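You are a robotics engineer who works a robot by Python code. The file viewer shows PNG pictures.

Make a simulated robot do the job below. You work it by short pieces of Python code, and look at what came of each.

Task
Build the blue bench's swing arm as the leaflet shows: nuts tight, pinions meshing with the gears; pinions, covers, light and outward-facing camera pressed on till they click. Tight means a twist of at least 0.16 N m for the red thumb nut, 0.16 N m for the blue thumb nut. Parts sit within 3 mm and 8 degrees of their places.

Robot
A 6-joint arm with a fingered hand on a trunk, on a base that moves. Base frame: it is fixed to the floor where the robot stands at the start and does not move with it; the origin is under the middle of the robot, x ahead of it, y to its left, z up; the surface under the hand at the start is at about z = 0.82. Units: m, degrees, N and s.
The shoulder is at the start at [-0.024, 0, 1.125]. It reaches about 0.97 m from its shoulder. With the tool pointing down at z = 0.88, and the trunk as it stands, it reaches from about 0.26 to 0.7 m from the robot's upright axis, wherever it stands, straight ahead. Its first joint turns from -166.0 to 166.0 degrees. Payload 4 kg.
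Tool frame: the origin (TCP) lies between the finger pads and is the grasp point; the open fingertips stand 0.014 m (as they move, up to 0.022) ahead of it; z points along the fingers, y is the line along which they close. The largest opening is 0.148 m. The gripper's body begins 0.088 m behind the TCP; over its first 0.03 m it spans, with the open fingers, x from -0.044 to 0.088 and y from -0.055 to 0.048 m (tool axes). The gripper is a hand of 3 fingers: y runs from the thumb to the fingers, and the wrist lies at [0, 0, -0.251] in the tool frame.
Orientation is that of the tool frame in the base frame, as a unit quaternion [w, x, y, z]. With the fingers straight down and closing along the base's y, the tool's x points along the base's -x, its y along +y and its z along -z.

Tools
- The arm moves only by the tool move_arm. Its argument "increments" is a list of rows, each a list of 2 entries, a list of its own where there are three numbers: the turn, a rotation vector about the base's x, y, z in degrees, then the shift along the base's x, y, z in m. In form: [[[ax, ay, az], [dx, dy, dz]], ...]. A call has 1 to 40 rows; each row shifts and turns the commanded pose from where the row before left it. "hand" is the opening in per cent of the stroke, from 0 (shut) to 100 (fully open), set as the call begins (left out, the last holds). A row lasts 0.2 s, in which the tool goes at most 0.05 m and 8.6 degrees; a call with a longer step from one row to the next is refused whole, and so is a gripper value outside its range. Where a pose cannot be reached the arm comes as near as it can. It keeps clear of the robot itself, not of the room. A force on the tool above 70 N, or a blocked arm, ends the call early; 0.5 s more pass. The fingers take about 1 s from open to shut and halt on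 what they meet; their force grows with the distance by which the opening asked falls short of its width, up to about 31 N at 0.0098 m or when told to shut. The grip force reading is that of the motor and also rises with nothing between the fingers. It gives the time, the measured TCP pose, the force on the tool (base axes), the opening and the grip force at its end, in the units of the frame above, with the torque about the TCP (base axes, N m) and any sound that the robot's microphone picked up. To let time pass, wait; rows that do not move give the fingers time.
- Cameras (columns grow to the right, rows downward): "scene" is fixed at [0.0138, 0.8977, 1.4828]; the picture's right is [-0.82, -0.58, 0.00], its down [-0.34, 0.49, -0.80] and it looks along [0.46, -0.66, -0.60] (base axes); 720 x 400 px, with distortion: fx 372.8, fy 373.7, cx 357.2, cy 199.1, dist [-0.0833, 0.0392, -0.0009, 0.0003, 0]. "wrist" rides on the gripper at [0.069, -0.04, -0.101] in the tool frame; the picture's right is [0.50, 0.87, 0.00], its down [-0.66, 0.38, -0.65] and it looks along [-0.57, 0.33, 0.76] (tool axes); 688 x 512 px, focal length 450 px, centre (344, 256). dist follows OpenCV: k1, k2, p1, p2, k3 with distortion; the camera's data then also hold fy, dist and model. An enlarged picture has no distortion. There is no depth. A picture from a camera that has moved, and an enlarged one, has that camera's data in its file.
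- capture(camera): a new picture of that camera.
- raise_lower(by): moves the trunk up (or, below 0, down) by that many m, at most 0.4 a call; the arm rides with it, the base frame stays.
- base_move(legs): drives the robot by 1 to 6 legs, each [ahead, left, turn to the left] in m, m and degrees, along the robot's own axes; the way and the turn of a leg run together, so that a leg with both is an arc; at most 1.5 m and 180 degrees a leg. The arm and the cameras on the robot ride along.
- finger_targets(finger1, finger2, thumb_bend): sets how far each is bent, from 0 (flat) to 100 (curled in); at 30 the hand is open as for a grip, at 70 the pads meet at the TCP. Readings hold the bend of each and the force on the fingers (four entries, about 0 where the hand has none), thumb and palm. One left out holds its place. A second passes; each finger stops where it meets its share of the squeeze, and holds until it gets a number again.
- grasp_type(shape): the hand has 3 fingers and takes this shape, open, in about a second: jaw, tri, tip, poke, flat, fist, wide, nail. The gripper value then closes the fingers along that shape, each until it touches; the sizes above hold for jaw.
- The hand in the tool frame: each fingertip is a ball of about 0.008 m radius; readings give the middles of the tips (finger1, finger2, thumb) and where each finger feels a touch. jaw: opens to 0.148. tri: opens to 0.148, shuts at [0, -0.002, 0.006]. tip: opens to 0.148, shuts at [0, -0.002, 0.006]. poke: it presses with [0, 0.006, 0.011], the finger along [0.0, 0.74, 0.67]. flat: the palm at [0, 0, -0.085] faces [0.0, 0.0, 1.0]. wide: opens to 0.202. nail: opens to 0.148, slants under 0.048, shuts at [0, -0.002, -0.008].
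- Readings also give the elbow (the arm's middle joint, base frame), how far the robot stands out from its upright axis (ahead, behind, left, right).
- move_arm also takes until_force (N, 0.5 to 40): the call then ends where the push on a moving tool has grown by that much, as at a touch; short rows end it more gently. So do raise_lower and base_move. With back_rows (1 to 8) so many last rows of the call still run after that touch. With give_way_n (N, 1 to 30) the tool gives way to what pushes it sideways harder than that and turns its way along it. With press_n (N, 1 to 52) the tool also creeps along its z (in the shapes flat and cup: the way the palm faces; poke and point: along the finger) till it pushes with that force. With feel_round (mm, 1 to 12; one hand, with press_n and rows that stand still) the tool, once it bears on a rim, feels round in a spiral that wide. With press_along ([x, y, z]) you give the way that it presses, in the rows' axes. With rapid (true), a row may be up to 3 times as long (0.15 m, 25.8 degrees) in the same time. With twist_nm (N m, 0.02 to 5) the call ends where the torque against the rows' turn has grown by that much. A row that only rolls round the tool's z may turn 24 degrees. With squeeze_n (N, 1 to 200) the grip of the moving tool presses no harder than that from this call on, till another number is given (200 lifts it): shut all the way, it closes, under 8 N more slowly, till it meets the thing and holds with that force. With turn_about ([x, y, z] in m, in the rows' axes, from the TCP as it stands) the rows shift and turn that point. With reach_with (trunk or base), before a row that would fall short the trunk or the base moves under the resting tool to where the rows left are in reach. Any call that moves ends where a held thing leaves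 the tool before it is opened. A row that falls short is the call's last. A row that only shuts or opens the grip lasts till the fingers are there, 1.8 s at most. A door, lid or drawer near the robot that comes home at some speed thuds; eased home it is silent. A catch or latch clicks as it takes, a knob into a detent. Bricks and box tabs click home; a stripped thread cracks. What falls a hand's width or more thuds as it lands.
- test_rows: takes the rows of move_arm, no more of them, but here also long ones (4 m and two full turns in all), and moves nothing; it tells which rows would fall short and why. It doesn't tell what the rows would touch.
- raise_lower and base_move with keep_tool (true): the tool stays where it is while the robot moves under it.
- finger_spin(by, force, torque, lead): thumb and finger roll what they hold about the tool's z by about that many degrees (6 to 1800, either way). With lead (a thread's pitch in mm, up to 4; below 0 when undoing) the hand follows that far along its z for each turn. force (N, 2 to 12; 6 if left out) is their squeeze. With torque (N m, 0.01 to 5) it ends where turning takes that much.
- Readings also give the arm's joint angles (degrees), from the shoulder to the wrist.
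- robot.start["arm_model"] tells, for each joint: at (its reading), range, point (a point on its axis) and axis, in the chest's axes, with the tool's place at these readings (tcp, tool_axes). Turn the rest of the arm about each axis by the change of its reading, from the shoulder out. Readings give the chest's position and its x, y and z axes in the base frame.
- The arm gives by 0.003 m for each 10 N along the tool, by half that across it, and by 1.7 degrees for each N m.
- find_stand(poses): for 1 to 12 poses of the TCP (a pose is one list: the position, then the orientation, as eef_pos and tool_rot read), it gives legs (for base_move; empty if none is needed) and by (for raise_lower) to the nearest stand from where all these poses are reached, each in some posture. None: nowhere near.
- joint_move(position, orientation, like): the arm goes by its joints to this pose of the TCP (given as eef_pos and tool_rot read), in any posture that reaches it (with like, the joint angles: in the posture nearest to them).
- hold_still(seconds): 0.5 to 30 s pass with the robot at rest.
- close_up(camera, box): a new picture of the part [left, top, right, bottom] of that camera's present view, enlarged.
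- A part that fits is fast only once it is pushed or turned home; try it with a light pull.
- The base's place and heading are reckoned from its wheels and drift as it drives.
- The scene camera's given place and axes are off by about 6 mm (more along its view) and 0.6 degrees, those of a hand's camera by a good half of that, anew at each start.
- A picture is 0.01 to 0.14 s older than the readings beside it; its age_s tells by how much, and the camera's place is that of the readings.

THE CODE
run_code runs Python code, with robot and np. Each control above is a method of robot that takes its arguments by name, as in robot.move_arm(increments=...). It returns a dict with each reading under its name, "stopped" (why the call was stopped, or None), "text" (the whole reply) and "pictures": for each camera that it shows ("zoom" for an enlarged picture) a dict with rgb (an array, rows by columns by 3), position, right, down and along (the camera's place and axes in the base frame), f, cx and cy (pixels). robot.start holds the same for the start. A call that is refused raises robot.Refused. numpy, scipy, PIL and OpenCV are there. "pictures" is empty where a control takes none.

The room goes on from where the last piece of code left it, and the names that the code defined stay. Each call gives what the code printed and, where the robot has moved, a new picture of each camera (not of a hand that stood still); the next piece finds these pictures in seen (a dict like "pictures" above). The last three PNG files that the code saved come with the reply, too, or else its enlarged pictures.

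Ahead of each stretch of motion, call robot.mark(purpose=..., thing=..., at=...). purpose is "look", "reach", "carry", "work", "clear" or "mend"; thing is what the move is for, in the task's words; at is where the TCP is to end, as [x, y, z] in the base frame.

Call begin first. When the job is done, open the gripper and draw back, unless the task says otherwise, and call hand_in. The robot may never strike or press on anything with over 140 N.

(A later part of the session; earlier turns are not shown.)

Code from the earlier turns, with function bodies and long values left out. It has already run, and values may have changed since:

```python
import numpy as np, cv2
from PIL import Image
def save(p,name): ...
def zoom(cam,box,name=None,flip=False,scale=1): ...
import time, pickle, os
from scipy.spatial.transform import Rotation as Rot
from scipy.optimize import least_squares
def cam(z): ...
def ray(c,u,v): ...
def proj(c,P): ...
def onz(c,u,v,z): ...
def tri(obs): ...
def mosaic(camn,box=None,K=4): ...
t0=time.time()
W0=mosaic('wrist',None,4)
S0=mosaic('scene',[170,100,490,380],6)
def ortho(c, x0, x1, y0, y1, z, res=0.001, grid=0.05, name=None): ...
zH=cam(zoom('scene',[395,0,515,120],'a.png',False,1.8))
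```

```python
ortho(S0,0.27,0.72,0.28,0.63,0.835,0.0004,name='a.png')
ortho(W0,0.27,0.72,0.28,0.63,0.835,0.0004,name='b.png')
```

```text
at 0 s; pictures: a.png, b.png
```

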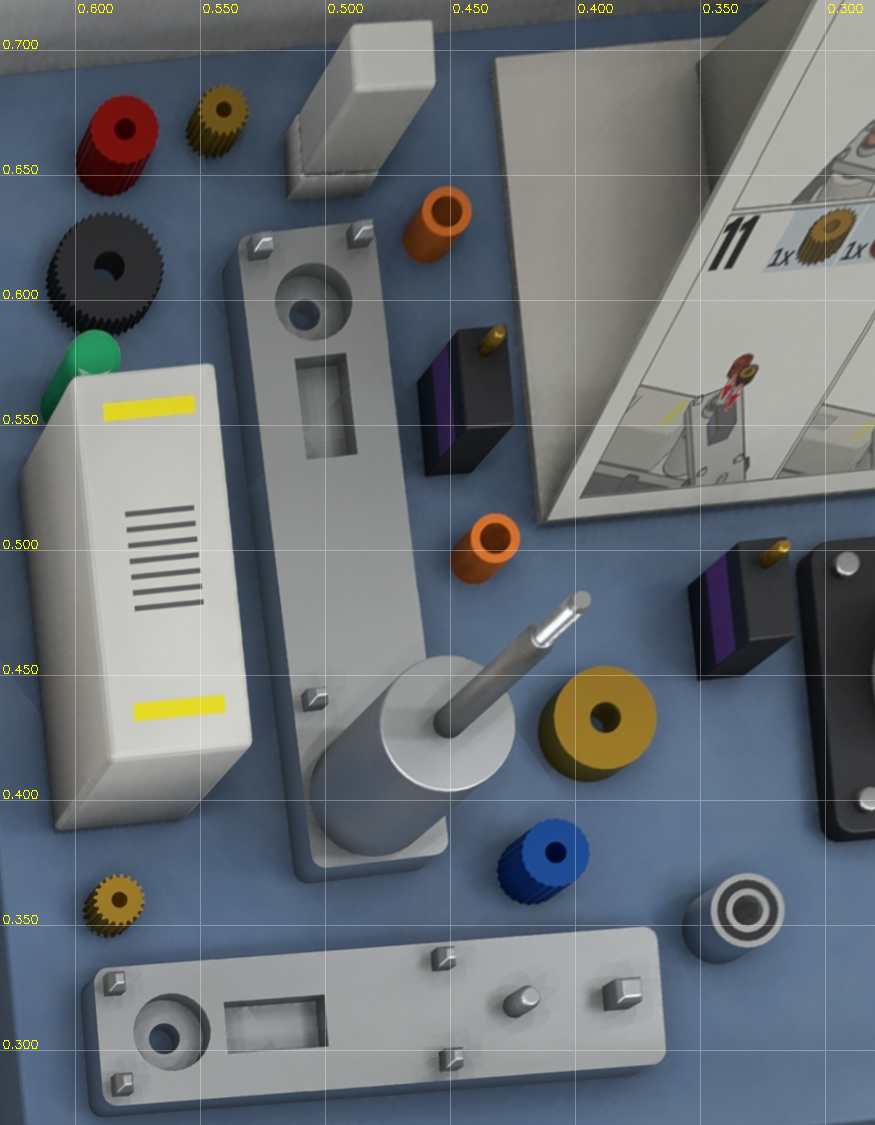

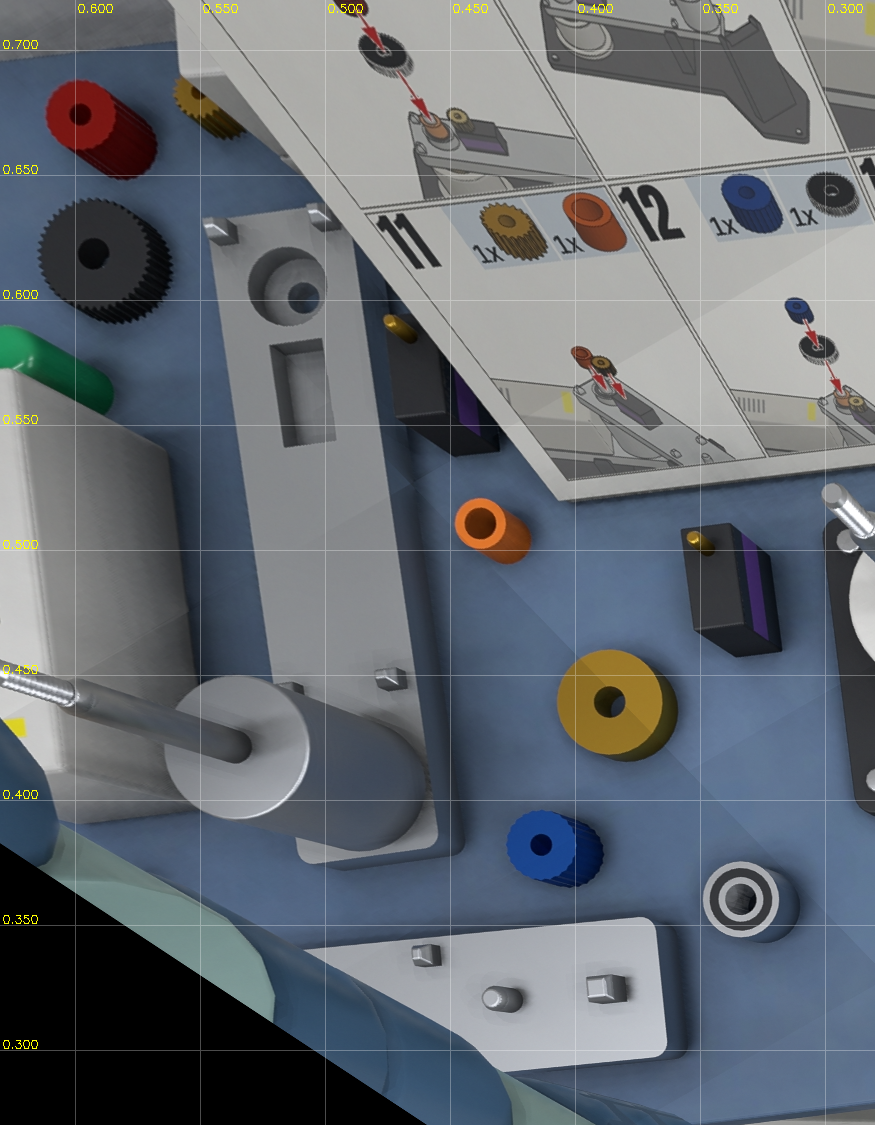

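```python
def o2uv(c,col,row,x1,y1,z,res):
    return proj(c,[x1-row*res,y1-col*res,z])
pairs={'red':((125,129),(80,114)),'gearA':((108,265),(93,253)),'spA':((495,538),(480,523)),'washA':((605,717),(609,702)),'blue':((556,852),(541,845)),'bearA':((747,910),(740,899)),'l1pocket':((313,301),(287,286)),'l1cyl':((447,723),(237,747)),'svA':((785,545),(693,539)),'svB':((499,331),(390,321)),'l2round':((530,996),(492,997)),'l2sq':((628,990),(598,988)),'bolt1':((847,563),(848,541))}
ob={k:(o2uv(S0,*a,0.72,0.63,0.835,0.0004),o2uv(W0,*b,0.72,0.63,0.835,0.0004)) for k,(a,b) in pairs.items()}
for k,(a,b) in {'bolt2':((382,391),(363,387)),'bolt3':((654,270),(642,257)),'post1':((551,256),(345,270))}.items():
    ob[k]=(o2uv(S0,*a,0.8,0.65,0.82,0.001),o2uv(W0,*b,0.8,0.65,0.82,0.001))
def adj(c,d):
    c2=dict(c);c2['p']=c['p']+np.asarray(d[:3]);c2['R']=c['R']@Rot.from_rotvec(d[3:]).as_matrix().T
    return c2
def res(x):
    s=adj(S0,x[:6]);w=adj(W0,x[6:12]);r=[]
    Ps={}
    for k,(a,b) in ob.items():
        P,e=tri([(s,*a),(w,*b)]);Ps[k]=P
        n=np.cross(ray(s,*a),ray(w,*b));n/=np.linalg.norm(n)
        r.append(n@(s['p']-w['p'])/0.0005)
    r+= [(Ps['bolt1'][2]-Ps['bolt2'][2])/0.0007,(Ps['bolt1'][2]-Ps['bolt3'][2])/0.0007,(Ps['red'][2]-Ps['blue'][2])/0.0007]
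    r+=list(x[:3]/0.005)+list(x[3:6]/np.radians(0.45))+list(x[6:9]/0.0025)+list(x[9:]/np.radians(0.25))
    res.Ps=Ps
    return np.array(r)
s=least_squares(res,np.zeros(12));print(np.round(s.x[:3],4),np.degrees(s.x[3:6]).round(2),np.round(s.x[6:9],4),np.degrees(s.x[9:]).round(2));print(res(s.x).round(1))
for k,P in res.Ps.items():print(k,P.round(4))
S1=adj(S0,s.x[:6]);W1=adj(W0,s.x[6:]);dS=s.x[:6].copy()
```

```text
[-0.0026 -0.0023  0.005 ] [-0.35  0.13  0.7 ] [ 0.0006  0.0006 -0.0013] [-0.11  0.17 -0.34]
[-0.8  0.2 -0.4  0.2  0.7  0.1 -0.1  0.3  1.6  0.1 -0.2  0.1  0.3 -0.9
 -0.  -1.1  0.6 -0.2  0.3 -0.5 -0.5  1.  -0.8  0.3  1.6  0.3  0.2 -0.5
 -0.5  0.7 -1.3]
red [0.6672 0.5823 0.8416]
gearA [0.6182 0.5856 0.8355]
spA [0.5084 0.43   0.8392]
washA [0.4392 0.3823 0.8362]
blue [0.3813 0.4054 0.8414]
bearA [0.3597 0.3278 0.841 ]
l1pocket [0.6018 0.5048 0.8394]
l1cyl [0.4056 0.4781 0.8823]
svA [0.4909 0.3319 0.8601]
svB [0.5727 0.4445 0.8599]
l2round [0.3209 0.4195 0.8475]
l2sq [0.3244 0.3795 0.8463]
bolt1 [0.5017 0.2863 0.8376]
bolt2 [0.4072 0.2754 0.8372]
bolt3 [0.5301 0.0076 0.8378]
post1 [0.4594 0.233  0.9395]
at 0 s; pictures: none, as the robot has not moved
```

```python
ortho(S1,0.3,0.8,-0.3,0.33,0.836,0.0006,name='a.png')
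ortho(W1,0.3,0.8,-0.3,0.33,0.836,0.0006,name='b.png')
Q=[0,0,1,0]
pts={'red':[0.667,0.582,0.84],'gearB':[0.715,-0.09,0.84],'washB':[0.38,-0.19,0.84],'bearA':[0.36,0.328,0.84],'l2':[0.315,0.48,0.84],'post1':[0.459,0.233,0.99],'cam':[0.655,0.5,0.86],'tall':[0.37,-0.08,1.0]}
r=robot.find_stand(poses=[p+Q for p in pts.values()]);print(r['text'])
for k,p in pts.items():
    print(k,robot.find_stand(poses=[p+Q])['text'])
```

```text
legs: [[0.3, 0.075, 0.0], [0.0, 0.0, 30.0]]
by: -0.2
red legs: [[0.3, 0.225, 0.0]]
by: -0.2
gearB legs: [[0.225, -0.075, 0.0]]
by: 0.0
washB legs: []
by: 0.0
bearA legs: []
by: 0.0
l2 legs: [[0.0, 0.075, 0.0]]
by: 0.0
post1 legs: []
by: 0.0
cam legs: [[0.15, 0.3, 0.0]]
by: 0.0
tall legs: []
by: 0.0
at 0 s; pictures: scene, wrist, a.png, b.png
```

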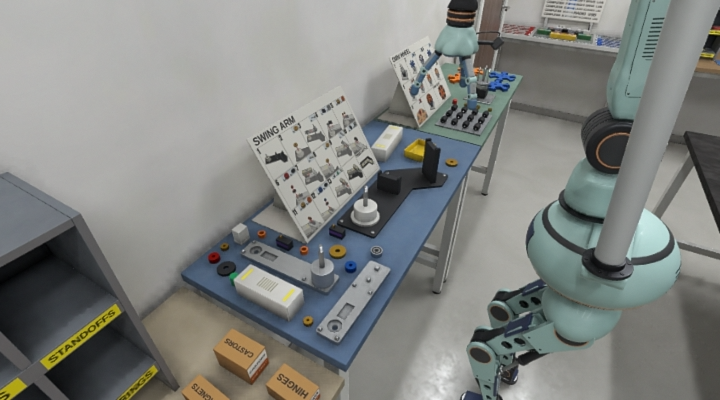

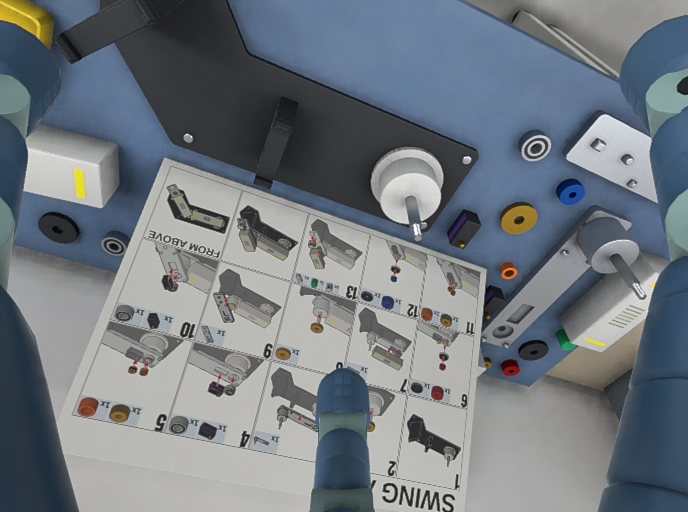

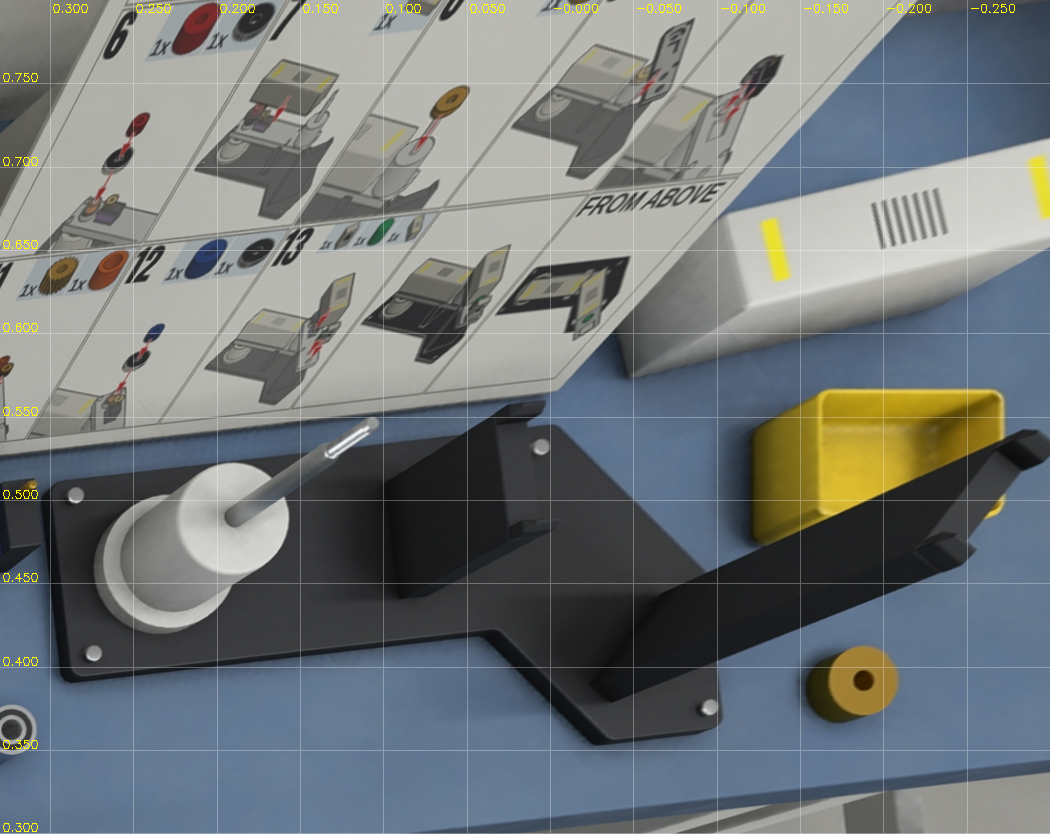

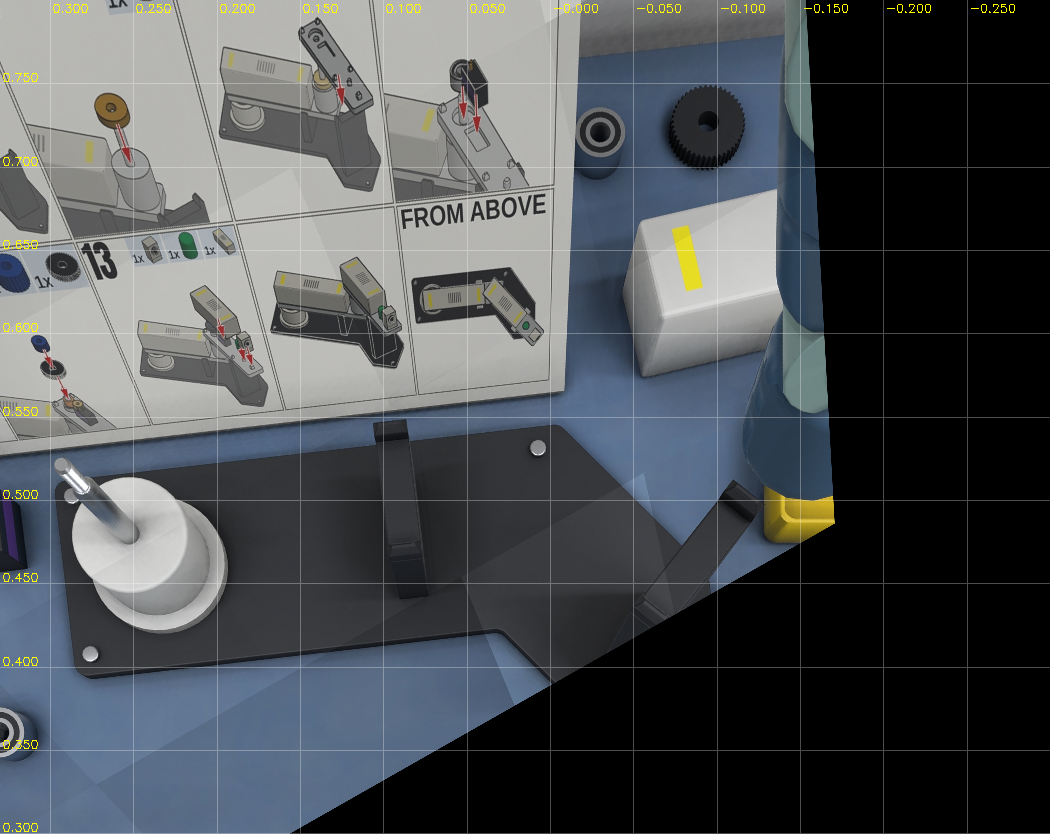

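```python
st=robot.start
p0=np.array(st['eef_pos'])
for name,p in [('washA',[0.439,0.382,0.84]),('l1',[0.48,0.49,0.84]),('fwd.66',[0.66,0,0.84]),('fwd.69',[0.69,0,0.84]),('fwd.72',[0.72,0,0.84]),('45.68',[0.48,0.48,0.84]),('45.72',[0.51,0.51,0.84]),('near',[0.27,0.05,0.84]),('near2',[0.27,0.05,1.0]),('r',[0.3,-0.43,0.84]),('r2',[0.62,-0.33,0.84])]:
    r=robot.test_rows(increments=[[[0,0,0],list(np.array(p)-p0)]])
    print(name,r['text'])
print(r.keys())
```

```text
washA every row is in reach
fingertips at the last pose, as now bent (base frame): [[0.369, 0.423, 0.834], [0.511, 0.423, 0.834], [0.44, 0.3, 0.834]]
l1 every row is in reach
fingertips at the last pose, as now bent (base frame): [[0.41, 0.531, 0.834], [0.552, 0.531, 0.834], [0.481, 0.408, 0.834]]
fwd.66 every row is in reach
fingertips at the last pose, as now bent (base frame): [[0.59, 0.041, 0.834], [0.732, 0.041, 0.834], [0.661, -0.082, 0.834]]
fwd.69 every row is in reach
fingertips at the last pose, as now bent (base frame): [[0.62, 0.041, 0.834], [0.762, 0.041, 0.834], [0.691, -0.082, 0.834]]
fwd.72 would fall short: row 1 (row 1: the arm is stretched; short by 0.03 m and 0.0 degrees; no clear posture reaches the last pose from here; it does with the base 0.1 m ahead and 0.0 to the left; it does with the tool turned by [21.0, -21.0, 0.0] degrees about the base axes; with reach_with the robot looks for a place from which the rows are in reach)
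fingertips at the last pose, as now bent (base frame): [[0.65, 0.041, 0.834], [0.792, 0.041, 0.834], [0.721, -0.082, 0.834]]
45.68 every row is in reach
fingertips at the last pose, as now bent (base frame): [[0.41, 0.521, 0.834], [0.552, 0.521, 0.834], [0.481, 0.398, 0.834]]
45.72 would fall short: row 1 (row 1: the arm is stretched; short by 0.02 m and 0.0 degrees; no clear posture reaches the last pose from here; it does with the base 0.1 m ahead and 0.0 to the left; it does with the tool turned by [30.0, 0.0, 0.0] degrees about the base axes; with reach_with the robot looks for a place from which the rows are in reach)
fingertips at the last pose, as now bent (base frame): [[0.44, 0.551, 0.834], [0.582, 0.551, 0.834], [0.511, 0.428, 0.834]]
near every row is in reach
fingertips at the last pose, as now bent (base frame): [[0.2, 0.091, 0.834], [0.342, 0.091, 0.834], [0.271, -0.032, 0.834]]
near2 every row is in reach
fingertips at the last pose, as now bent (base frame): [[0.2, 0.091, 0.994], [0.342, 0.091, 0.994], [0.271, -0.032, 0.994]]
r every row is in reach
fingertips at the last pose, as now bent (base frame): [[0.23, -0.389, 0.834], [0.372, -0.389, 0.834], [0.301, -0.512, 0.834]]
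r2 every row is in reach
fingertips at the last pose, as now bent (base frame): [[0.55, -0.289, 0.834], [0.692, -0.289, 0.834], [0.621, -0.412, 0.834]]
dict_keys(['stopped', 'text', 'every row is in reach', 'fingertips at the last pose, as now bent (base frame)', 'pictures'])
at 0 s; pictures: scene, wrist
```

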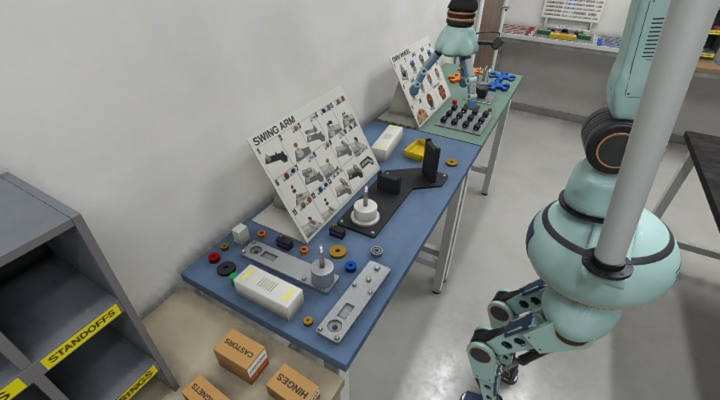

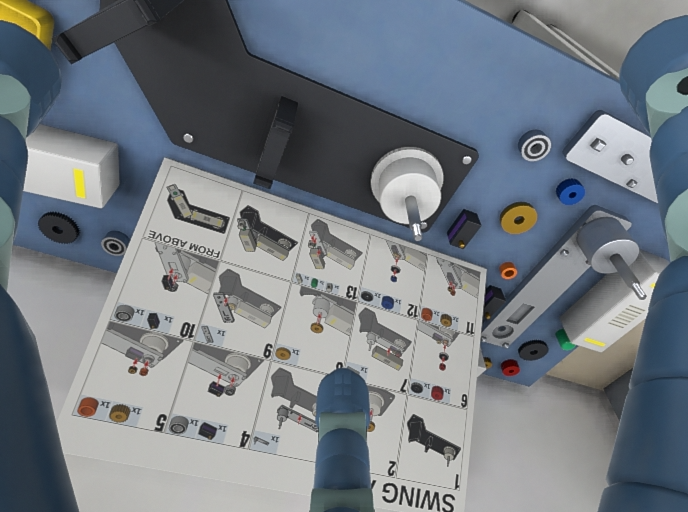

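```python
SB=adj(mosaic('scene',[300,0,720,400],2),dS)
ortho(SB,-0.4,0.45,-0.5,0.65,0.85,0.0012,name='a.png',grid=0.1)
im=SB['rgb'].copy()
def dot(im,c,P,col=(255,0,0),r=3,t=None):
    u=proj(c,P);cv2.circle(im,(int(u[0]),int(u[1])),r,col,-1)
    if t:cv2.putText(im,t,(int(u[0])+4,int(u[1])),0,0.45,col,1)
for z in np.arange(0,1.3,0.1):
    dot(im,SB,[0,0,z],t='%.1f'%z)
for z in np.arange(0,0.9,0.1):
    dot(im,SB,[0.2,0.1,z],(0,0,255),t='%.1f'%z)
dot(im,SB,[-0.024,0,1.125],(255,255,0))
Image.fromarray(im).save('b.png')
```

```text
at 0 s; pictures: a.png, b.png
```

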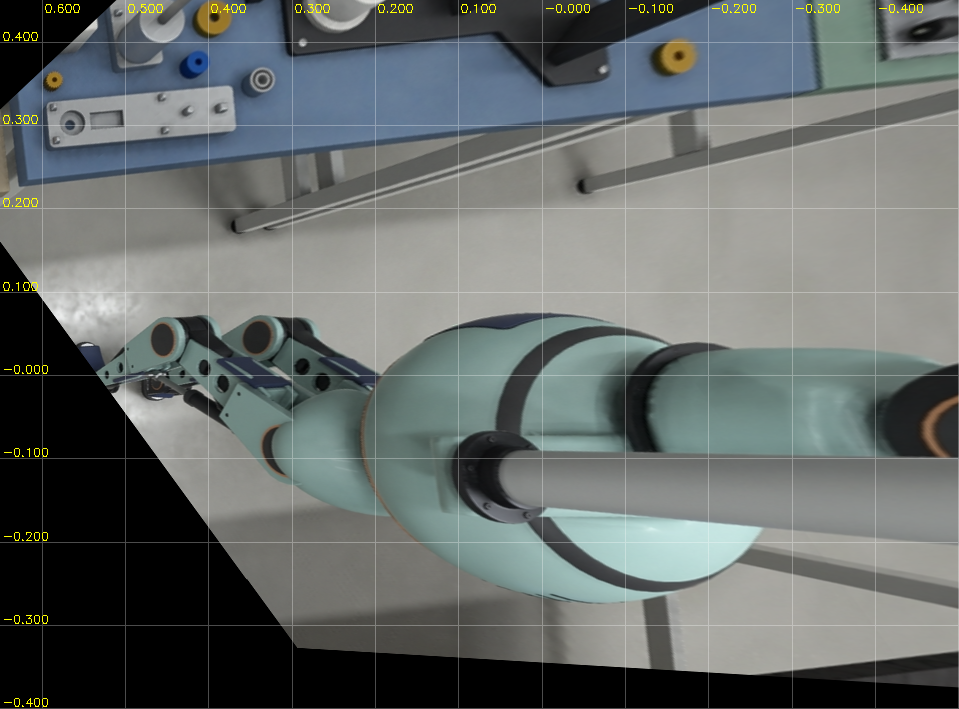

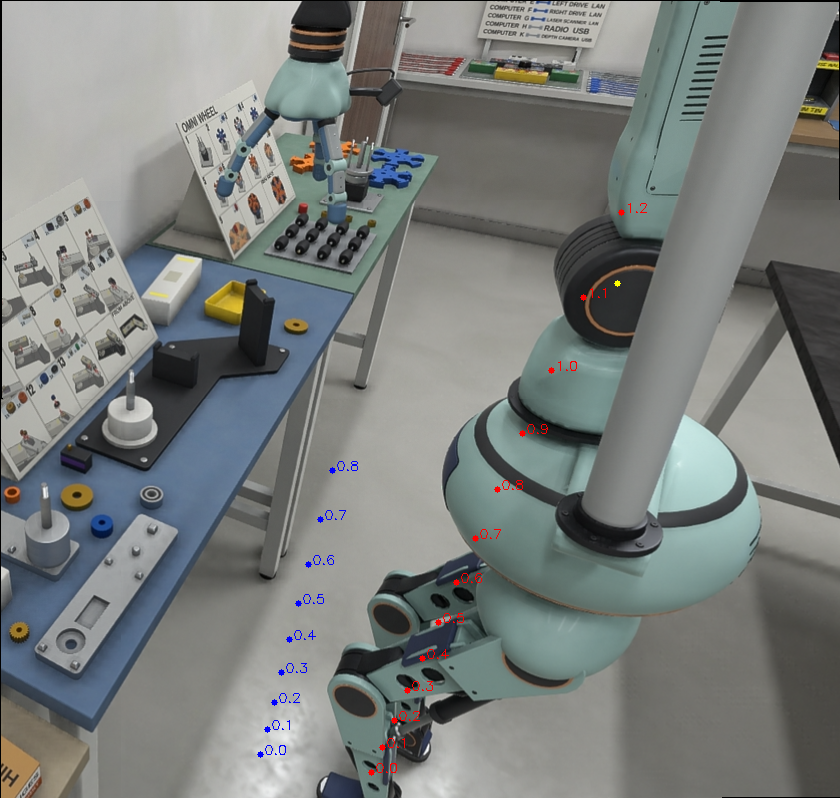

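```python
R0=np.diag([-1.,1.,-1.])
def Rq(q): return Rot.from_quat([q[1],q[2],q[3],q[0]]).as_matrix()
def Rz(a): return Rot.from_euler('z',a,degrees=True).as_matrix()
S={'last':robot.start,'yaw':0.0}
def upd(r,show=True):
    S['last']=r
    R=Rq(r['tool_rot']);M=R@R0.T
    y=np.degrees(np.arctan2(M[1,0],M[0,0]));y+=360*np.round((S['yaw']-y)/360);S['yaw']=y
    if show:
        ex=[l for l in r['text'].split('\n') if l.split(':')[0] not in ('t','eef_pos','tool_rot','wrist_force','moment','opening','gripper_force','shape','bend','finger forces','fingertips','joint angles','elbow','trunk travel left (down, up)','robot x, y, heading','stands out','chest position','chest axes')]
        print('t',r['t'],'p',r['eef_pos'],'yaw %.2f'%y,'tilt',np.degrees(R[:2,2]).round(2),'F',r['wrist_force'],'M',r['moment'],'op',r['opening'],'g',r['gripper_force'],'ff',r['finger forces'],'q',r['joint angles'],'STOP' if r['stopped'] else '',r['stopped'] or '',ex)
    return r
def P(): return np.array(S['last']['eef_pos'],float)
def RT(): return Rq(S['last']['tool_rot'])
robot.mark(purpose='reach',thing='washer for the base post',at=[0.439,0.382,0.843])
r=upd(robot.base_move(legs=[[0.125,0.20,0]]))
print(r['text'])
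```

```text
t 2.7 p [0.4605, 0.2855, 1.1724] yaw 0.23 tilt [0. 0.] F [0.7, 0.0, -1.2] M [-0.02, 0.01, 0.02] op 0.1478 g 0.0 ff [0.0, 0.0, 0.0, 0.1, 0.1, 0.0] q [-14.6, -8.6, 0.0, 110.2, -2.0, 71.0, -74.8]   []
t: 2.7
eef_pos: [0.4605, 0.2855, 1.1724]
tool_rot: [0.0, -0.002, 1.0, 0.0]
wrist_force: [0.7, 0.0, -1.2]
moment: [-0.02, 0.01, 0.02]
opening: 0.1478
gripper_force: 0.0
shape: jaw
bend: [30.0, 30.0, 30.0]
finger forces: [0.0, 0.0, 0.0, 0.1, 0.1, 0.0]
fingertips: [[0.0714, 0.0405, 0.0056], [-0.0708, 0.0408, 0.0053], [0.0005, -0.0811, 0.0052]]
joint angles: [-14.6, -8.6, 0.0, 110.2, -2.0, 71.0, -74.8]
elbow: [0.1344, 0.1942, 1.5007]
trunk travel left (down, up): [-0.275, 0.042]
robot x, y, heading: [0.1235, 0.2009, 0.3]
stands out: [0.419, 0.278, 0.336, 0.26]
chest position: [0.0709, 0.1995, 1.1302]
chest axes: [[0.9912, 0.005, -0.1324], [-0.0051, 1.0, -0.0004], [0.1324, 0.0011, 0.9912]]
at 3 s; pictures: scene, wrist
```

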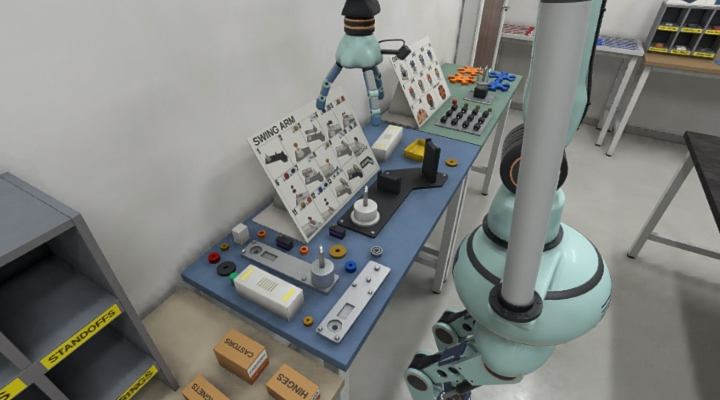

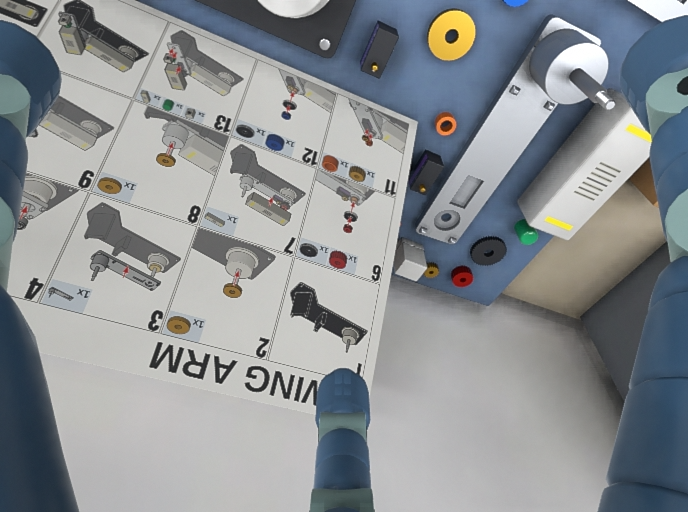

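```python
VIEWS={}
def shot(name,box=None,K=3):
    c=mosaic('wrist',box,K)
    c['tp']=P();c['tR']=RT();c['tips']=np.array(S['last']['fingertips'])
    VIEWS[name]=c
    return c
W2=shot('w2',[200,0,688,420],3)
print('cam in tool',RT().T@(W2['p']-P()),(W2['R']@RT()).round(4))
print(R0.T@(W0['p']-np.array(robot.start['eef_pos'])),(W0['R']@R0).round(4))
W0['tp']=np.array(robot.start['eef_pos']);W0['tR']=R0;W0['tips']=np.array(robot.start['fingertips']);VIEWS['w0']=W0
ortho(W2,0.35,0.72,0.26,0.63,0.836,0.0004,name='a.png')
zoom('wrist',[370,215,470,290],'b.png',True,1.3)
zoom('wrist',[60,190,300,350],'c.png',True,1.3)
```

```text
cam in tool [ 0.06866385 -0.04082567 -0.1006    ] [[ 0.5009  0.8655 -0.0009]
 [-0.6546  0.3782 -0.6546]
 [-0.5661  0.3284  0.756 ]]
[ 0.0688 -0.0408 -0.0991] [[ 4.998e-01  8.662e-01 -7.000e-04]
 [-6.549e-01  3.773e-01 -6.548e-01]
 [-5.669e-01  3.277e-01  7.558e-01]]
at 3 s; pictures: a.png, b.png, c.png
```

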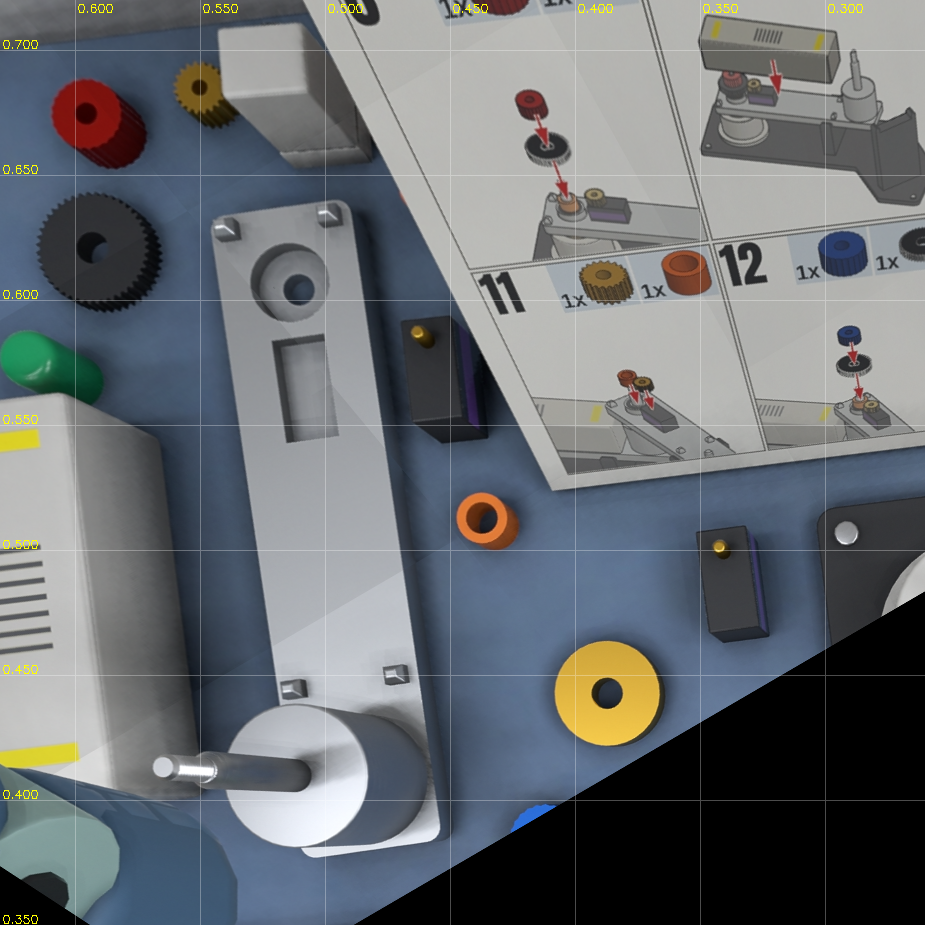

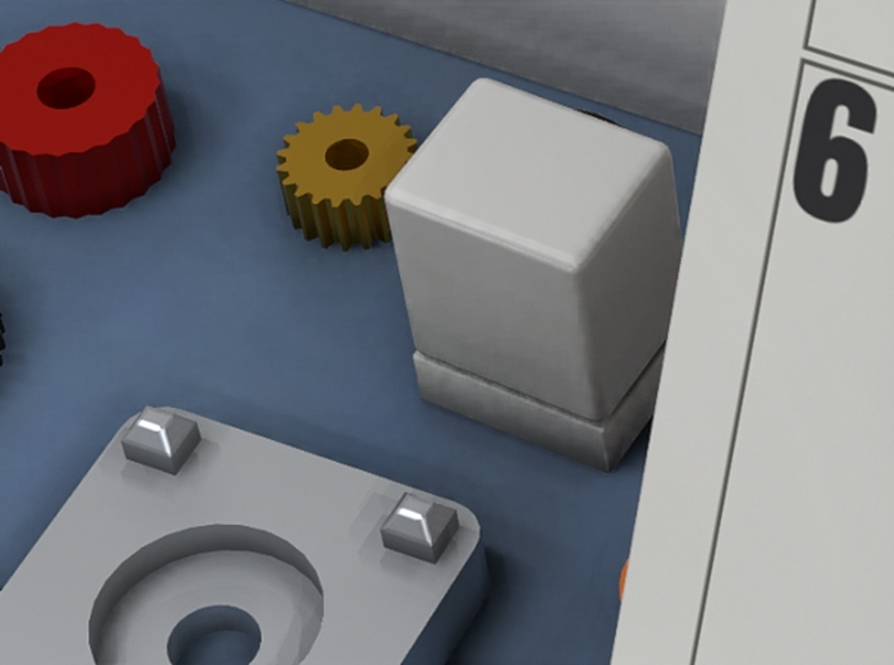

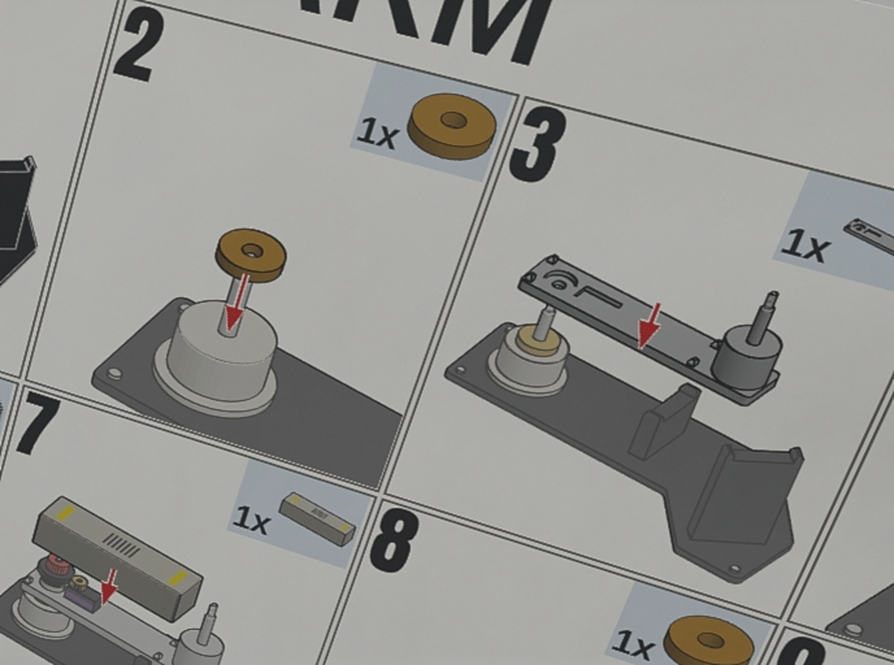

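```python
LOG=[]
CT=np.array([0.0687,-0.0408,-0.0999])
def pct(w): return float(np.clip(w/0.148*100,0,100))
def path(p0,wps,rad=0.04):
    pts=[np.array(p0,float)]+[np.array(w,float) for w in wps]
    out=[pts[0]]
    for i in range(1,len(pts)-1):
        a,b,c=pts[i-1],pts[i],pts[i+1]
        la,lc=np.linalg.norm(a-b),np.linalg.norm(c-b)
        if la<1e-6 or lc<1e-6: continue
        r1=min(rad,la*(0.9 if i==1 else 0.5));r2=min(rad,lc*(0.9 if i==len(pts)-2 else 0.5))
        A=b+(a-b)/la*r1;C=b+(c-b)/lc*r2
        for t in np.linspace(0,1,15): out.append((1-t)**2*A+2*t*(1-t)*b+t*t*C)
    out.append(pts[-1]);return np.array(out)
def ease(t):
    a=0.25;v=1/(1-a)
    return np.where(t<a,0.5*v*t*t/a,np.where(t>1-a,1-0.5*v*(1-t)**2/a,v*(t-a/2)))
def plan(wps,dyaw=0,step=0.042,rad=0.04,yw=(0,1),p0=None,nmin=2):
    p0=S['cmd'] if p0 is None else p0
    c=path(p0,wps,rad);s=np.r_[0,np.cumsum(np.linalg.norm(np.diff(c,axis=0),axis=1))]
    for n in range(nmin,41):
        t=np.linspace(0,1,n+1);e=ease(t)
        pp=np.stack([np.interp(e*s[-1],s,c[:,k]) for k in range(3)],1)
        yy=dyaw*ease(np.clip((t-yw[0])/(yw[1]-yw[0]),0,1))
        if np.linalg.norm(np.diff(pp,axis=0),axis=1).max()<=step and np.abs(np.diff(yy)).max()<=8.4: break
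    else: raise Exception('too long')
    return [[[0,0,float(a)],[float(x) for x in d]] for a,d in zip(np.diff(yy),np.diff(pp,axis=0))],pp,yy
def campose(r):
    w=r['pictures'].get('wrist') if r.get('pictures') else None
    if w is None: w=robot.capture(camera='wrist')['pictures']['wrist']
    return cam(w)
CR=np.array([[0.5003,0.8659,-0.0008],[-0.6548,0.3778,-0.6547],[-0.5665,0.328,0.7559]])
U,_,V=np.linalg.svd(CR);CR=U@V
def toolfromcam(c):
    R=c['R'].T@CR
    U,_,V=np.linalg.svd(R);R=U@V
    return c['p']-R@CT,R
def after(r):
    upd(r);c=campose(r);p,R=toolfromcam(c);S['pc']=p;S['Rc']=R
    LOG.append((S['cmd'].copy(),S['cyaw'],P(),RT(),c['p'],c['R']))
    M=R@R0.T
    print('  cmd',S['cmd'].round(4),round(S['cyaw'],2),'| eef-cmd mm',((P()-S['cmd'])*1e3).round(1),'camtcp-cmd',((p-S['cmd'])*1e3).round(1),'yaw %.2f'%np.degrees(np.arctan2(M[1,0],M[0,0])),'tilt',np.degrees(R[:2,2]).round(2))
    return r
def mv(rows,**kw):
    r=robot.move_arm(increments=rows,**kw)
    S['cmd']=S['cmd']+np.sum([x[1] for x in rows],0);S['cyaw']+=sum(x[0][2] for x in rows);S['yaw']=S['cyaw']
    return after(r)
def go(wps,yaw=None,step=0.042,rad=0.04,yw=(0,1),nmin=2,**kw):
    rows,pp,yy=plan(wps,0 if yaw is None else yaw-S['cyaw'],step,rad,yw,None,nmin)
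    return mv(rows,**kw)
S['cmd']=P();S['cyaw']=0.23
r=upd(robot.grasp_type(shape='tip'));print(r['fingertips'],r['bend'])
r=go([[0.441,0.384,1.0],[0.441,0.384,0.895]],yaw=0,hand=pct(0.054),rad=0.08)
print(r['fingertips'],r['bend'])
```

```text
t 3.6 p [0.4604, 0.2853, 1.1725] yaw 0.23 tilt [0. 0.] F [-0.1, 0.3, 0.2] M [0.02, -0.03, -0.05] op 0.1478 g 0.2 ff [0.1, 0.0, 0.0, 0.0, 0.0, 0.0] q [-14.6, -8.6, 0.0, 110.2, -2.0, 71.0, -74.8]   []
[[0.0714, 0.0405, 0.0056], [-0.0708, 0.0408, 0.0053], [0.0005, -0.0811, 0.0052]] [30.0, 30.0, 30.0]
t 5.9 p [0.4407, 0.3826, 0.8946] yaw 0.23 tilt [0. 0.] F [0.3, -0.1, 0.3] M [-0.02, 0.0, 0.02] op 0.0533 g 0.0 ff [0.1, 0.0, 0.1, 0.0, 0.0, 0.0] q [-28.4, 20.3, 0.0, 127.7, -8.4, 25.6, -54.2]   ["joints allow a turn about the tool's z of: [220.0, -120.0]"]
  cmd [0.441 0.384 0.895] 0.0 | eef-cmd mm [-0.3 -1.4 -0.4] camtcp-cmd [-1.7  0.6  0. ] yaw 0.24 tilt [-0.04 -0.08]
[[0.0302, 0.017, 0.0061], [-0.0299, 0.0172, 0.0065], [-0.0004, -0.0352, 0.0059]] [56.0, 56.0, 56.0]
at 6 s; pictures: scene, wrist
```

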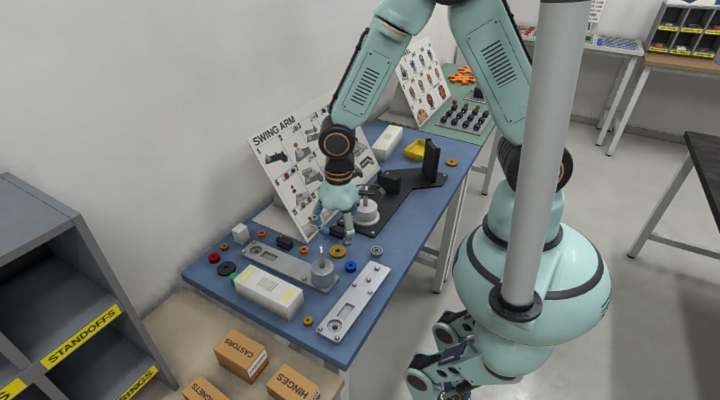

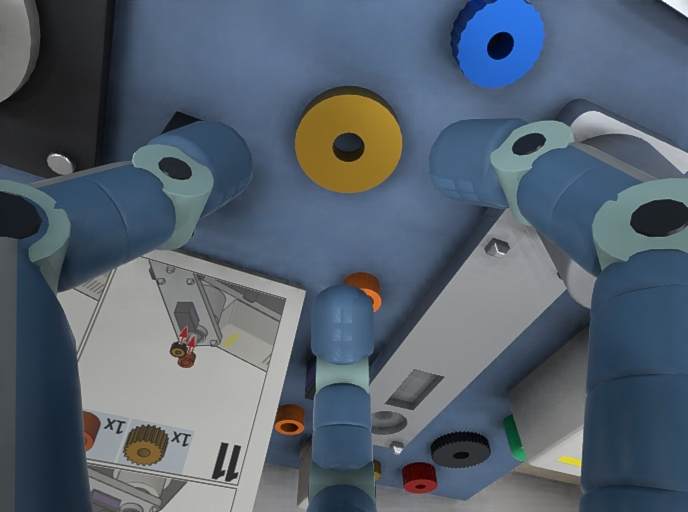

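```python
W3=shot('w3',None,3)
zH=cam(zoom('scene',[280,170,400,275],'a.png',False,1.8))
print(zH['f'],zH['cx'],zH['cy'])
zH=adj(zH,dS)
tips=np.array(S['last']['fingertips'])@RT().T+P()
print(proj(zH,tips)*1.8)
ortho(W3,0.36,0.52,0.30,0.46,0.836,0.0002,name='b.png',grid=0.02)
```

```text
1409.5 425.6 110.1
[[663.75508446 502.9989657 ]
 [528.46484086 434.91926018]
 [684.83128369 387.38089562]]
at 6 s; pictures: a.png, b.png
```

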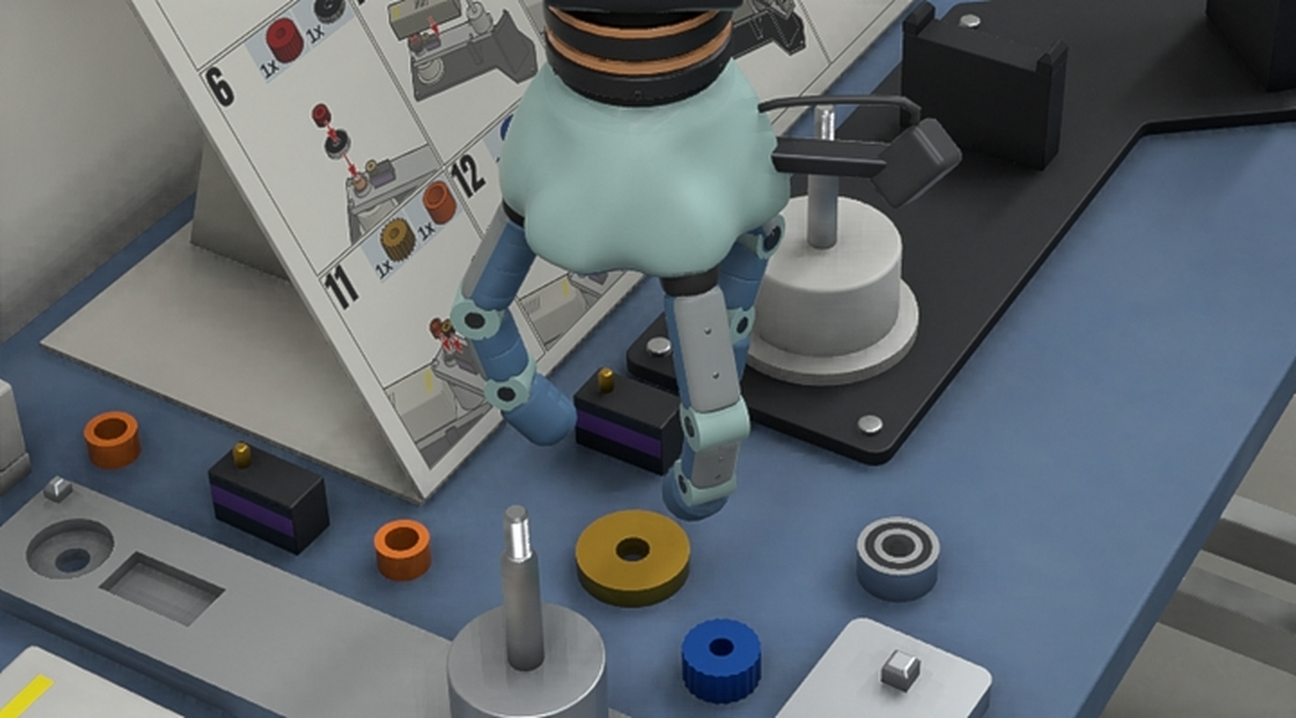

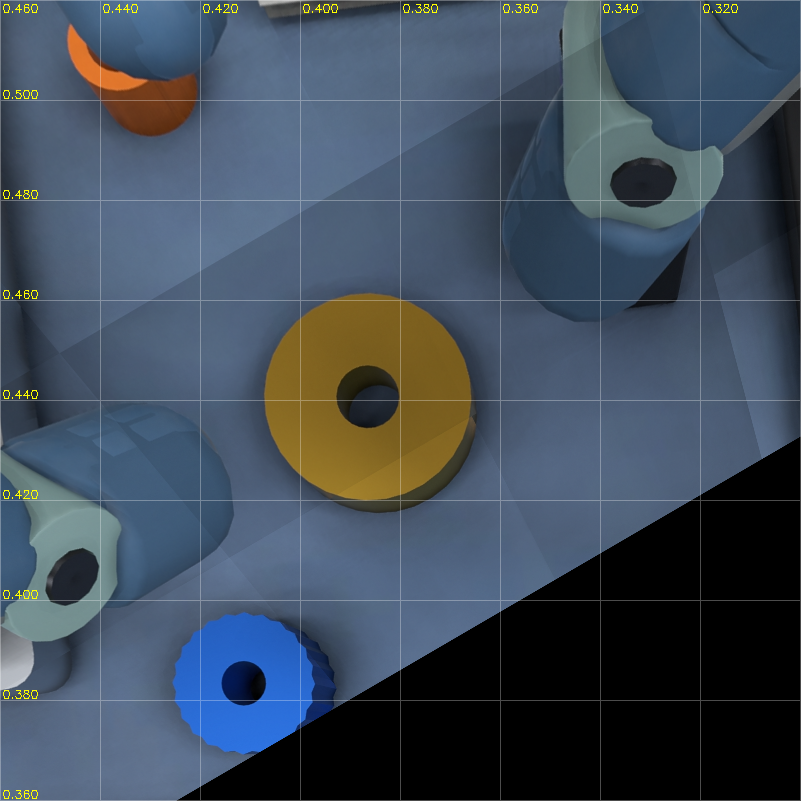

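```python
from scipy.ndimage import map_coordinates, gaussian_filter
def smooth(c):
    if 'sm' not in c: c['sm']=cv2.GaussianBlur(np.sqrt(np.asarray(c['rgb'],np.float32)/255),(0,0),0.8)
    return c['sm']
def samp(c,uv):
    im=smooth(c);u=(uv[...,0]-0.5).astype(np.float32);v=(uv[...,1]-0.5).astype(np.float32)
    return np.stack([map_coordinates(im[...,k],[v,u],order=1,mode='constant',cval=np.nan) for k in range(3)],-1)
def edges(c,Pts,N,s,pol=0,thr=0.02,n=41):
    # search along N (3D dirs) by +-s ; returns offsets, strengths
    t=np.linspace(-s,s,n)
    uv=proj(c,Pts[:,None,:]+N[:,None,:]*t[None,:,None]);I=samp(c,uv)
    G=np.gradient(I,axis=1)
    g=np.linalg.norm(G,axis=2) if pol==0 else np.maximum(0,pol*G.sum(2)/1.732)
    g=np.nan_to_num(g);k=np.argmax(g[:,1:-1],1)+1;i=np.arange(len(Pts))
    off=np.zeros(len(Pts))
    for j in i:
        gj=g[j];m=gj[k[j]];a=k[j];b=k[j]
        while a>0 and gj[a-1]>0.5*m and gj[a-1]<=gj[a]*1.05:a-=1
        while b<n-1 and gj[b+1]>0.5*m and gj[b+1]<=gj[b]*1.05:b+=1
        w=gj[a:b+1]-0.5*m+1e-9;off[j]=(t[a:b+1]*w).sum()/w.sum()
    px=np.linalg.norm(uv[:,1]-uv[:,0],axis=1)
    stg=g[i,k]/px
    return off,stg
def fitc(c,C,r,s=0.0015,pol=0,arcs=None,fixr=False,n=120,minrel=0.25,it=3):
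    C=np.array(C,float);th=np.linspace(0,360,n,endpoint=False)
    if arcs: th=np.array([t for t in th if any((t-a)%360<=(b-a) for a,b in arcs)])
    N=np.stack([np.cos(np.radians(th)),np.sin(np.radians(th)),0*th],1)
    for j in range(it):
        off,stg=edges(c,C+N*r,N,s,pol)
        ok=stg>max(0.002,minrel*np.percentile(stg,70))
        Q=(C+N*(r+off)[:,None])[ok]
        best=None;rng=np.random.default_rng(0);tol=max(0.00012,np.linalg.norm(C-c['p'])/c['f']*1.0)
        for _ in range(200):
            a=Q[rng.choice(len(Q),3,replace=False),:2]
            try: x=np.linalg.solve(np.c_[2*a,np.ones(3)],(a**2).sum(1))
            except: continue
            rr=np.sqrt(max(0,x[2]+x[0]**2+x[1]**2))
            if abs(rr-r)>(max(0.0004,0.04*r) if fixr else s+0.0003):continue
            e=np.abs(np.linalg.norm(Q[:,:2]-x[:2],axis=1)-rr);sc=np.minimum(e/tol,1.5).sum()
            if best is None or sc<best[0]:best=(sc,x[:2],rr,e<1.5*tol)
        if best is None: return None
        inl=best[3]
        f=lambda x:(np.linalg.norm(Q[inl,:2]-x[:2],axis=1)-(r if fixr else x[2]))*1e3
        o=least_squares(f,np.r_[best[1],best[2]],loss='soft_l1',f_scale=tol*500,x_scale=1e-3)
        C[:2]=o.x[:2]
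        if not fixr:r=o.x[2]
        s=max(s*0.5,4*tol)
    return dict(C=C,r=r,rms=float(np.sqrt(np.mean(f(o.x)**2))),n=int(inl.sum()),N=len(th),uv=proj(c,Q[inl]))
def show(c,uvs=(),box=None,name='a.png',W=1000,curves=(),pad=40):
    if box is None:
        A=np.vstack([u for u in uvs if u is not None]+[np.asarray(q) for q in curves]);box=[A[:,0].min()-pad,A[:,1].min()-pad,A[:,0].max()+pad,A[:,1].max()+pad]
    b=[int(max(0,box[0])),int(max(0,box[1])),int(min(c['rgb'].shape[1],box[2])),int(min(c['rgb'].shape[0],box[3]))]
    im=np.ascontiguousarray(c['rgb'][b[1]:b[3],b[0]:b[2]]);k=min(W/im.shape[1],W*0.85/im.shape[0])
    im=cv2.resize(im,None,fx=k,fy=k,interpolation=cv2.INTER_CUBIC if k>1 else cv2.INTER_AREA)
    for u in uvs:
        if u is None: continue
        for x,y in np.atleast_2d(u): cv2.circle(im,(int((x-b[0])*k),int((y-b[1])*k)),1,(255,0,255),-1)
    for q in curves:
        q=((np.asarray(q)-b[:2])*k-0.5);cv2.polylines(im,[np.round(q*16).astype(np.int32)],False,(0,255,0),1,cv2.LINE_AA,4)
    if name: Image.fromarray(im).save(name)
    show.last=(b,k)
    return im
def circ(C,r,n=60):
    t=np.linspace(0,2*np.pi,n);return np.array(C)+r*np.stack([np.cos(t),np.sin(t),0*t],1)
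def ball(c,C,r=0.008,n=60):
    d=np.array(C)-c['p'];d/=np.linalg.norm(d);a=np.cross(d,[0,0,1.]);a/=np.linalg.norm(a);b=np.cross(d,a);t=np.linspace(0,2*np.pi,n)
    return np.array(C)+r*(np.outer(np.cos(t),a)+np.outer(np.sin(t),b))
pc,Rc=toolfromcam(W3)
tipsm=np.array([[np.cos(np.radians(a))*0.0347,np.sin(np.radians(a))*0.0347,0.0061] for a in (30,150,-90)])
tw=tipsm@Rc.T+pc
fo=fitc(W3,[0.4407,0.3865,0.836],0.0207);fi=fitc(W3,[0.4407,0.3865,0.836],0.0062)
print([(f['C'].round(5),round(f['r'],5),round(f['rms'],3),f['n']) for f in (fo,fi)])
show(W3,[fo['uv'],fi['uv']],curves=[proj(W3,ball(W3,t)) for t in tw],pad=150)
```

```text
[(array([0.44071, 0.38653, 0.836  ]), np.float64(0.02065), 0.032, 120), (array([0.44075, 0.38654, 0.836  ]), np.float64(0.00623), 0.018, 120)]
at 6 s; pictures: a.png
```

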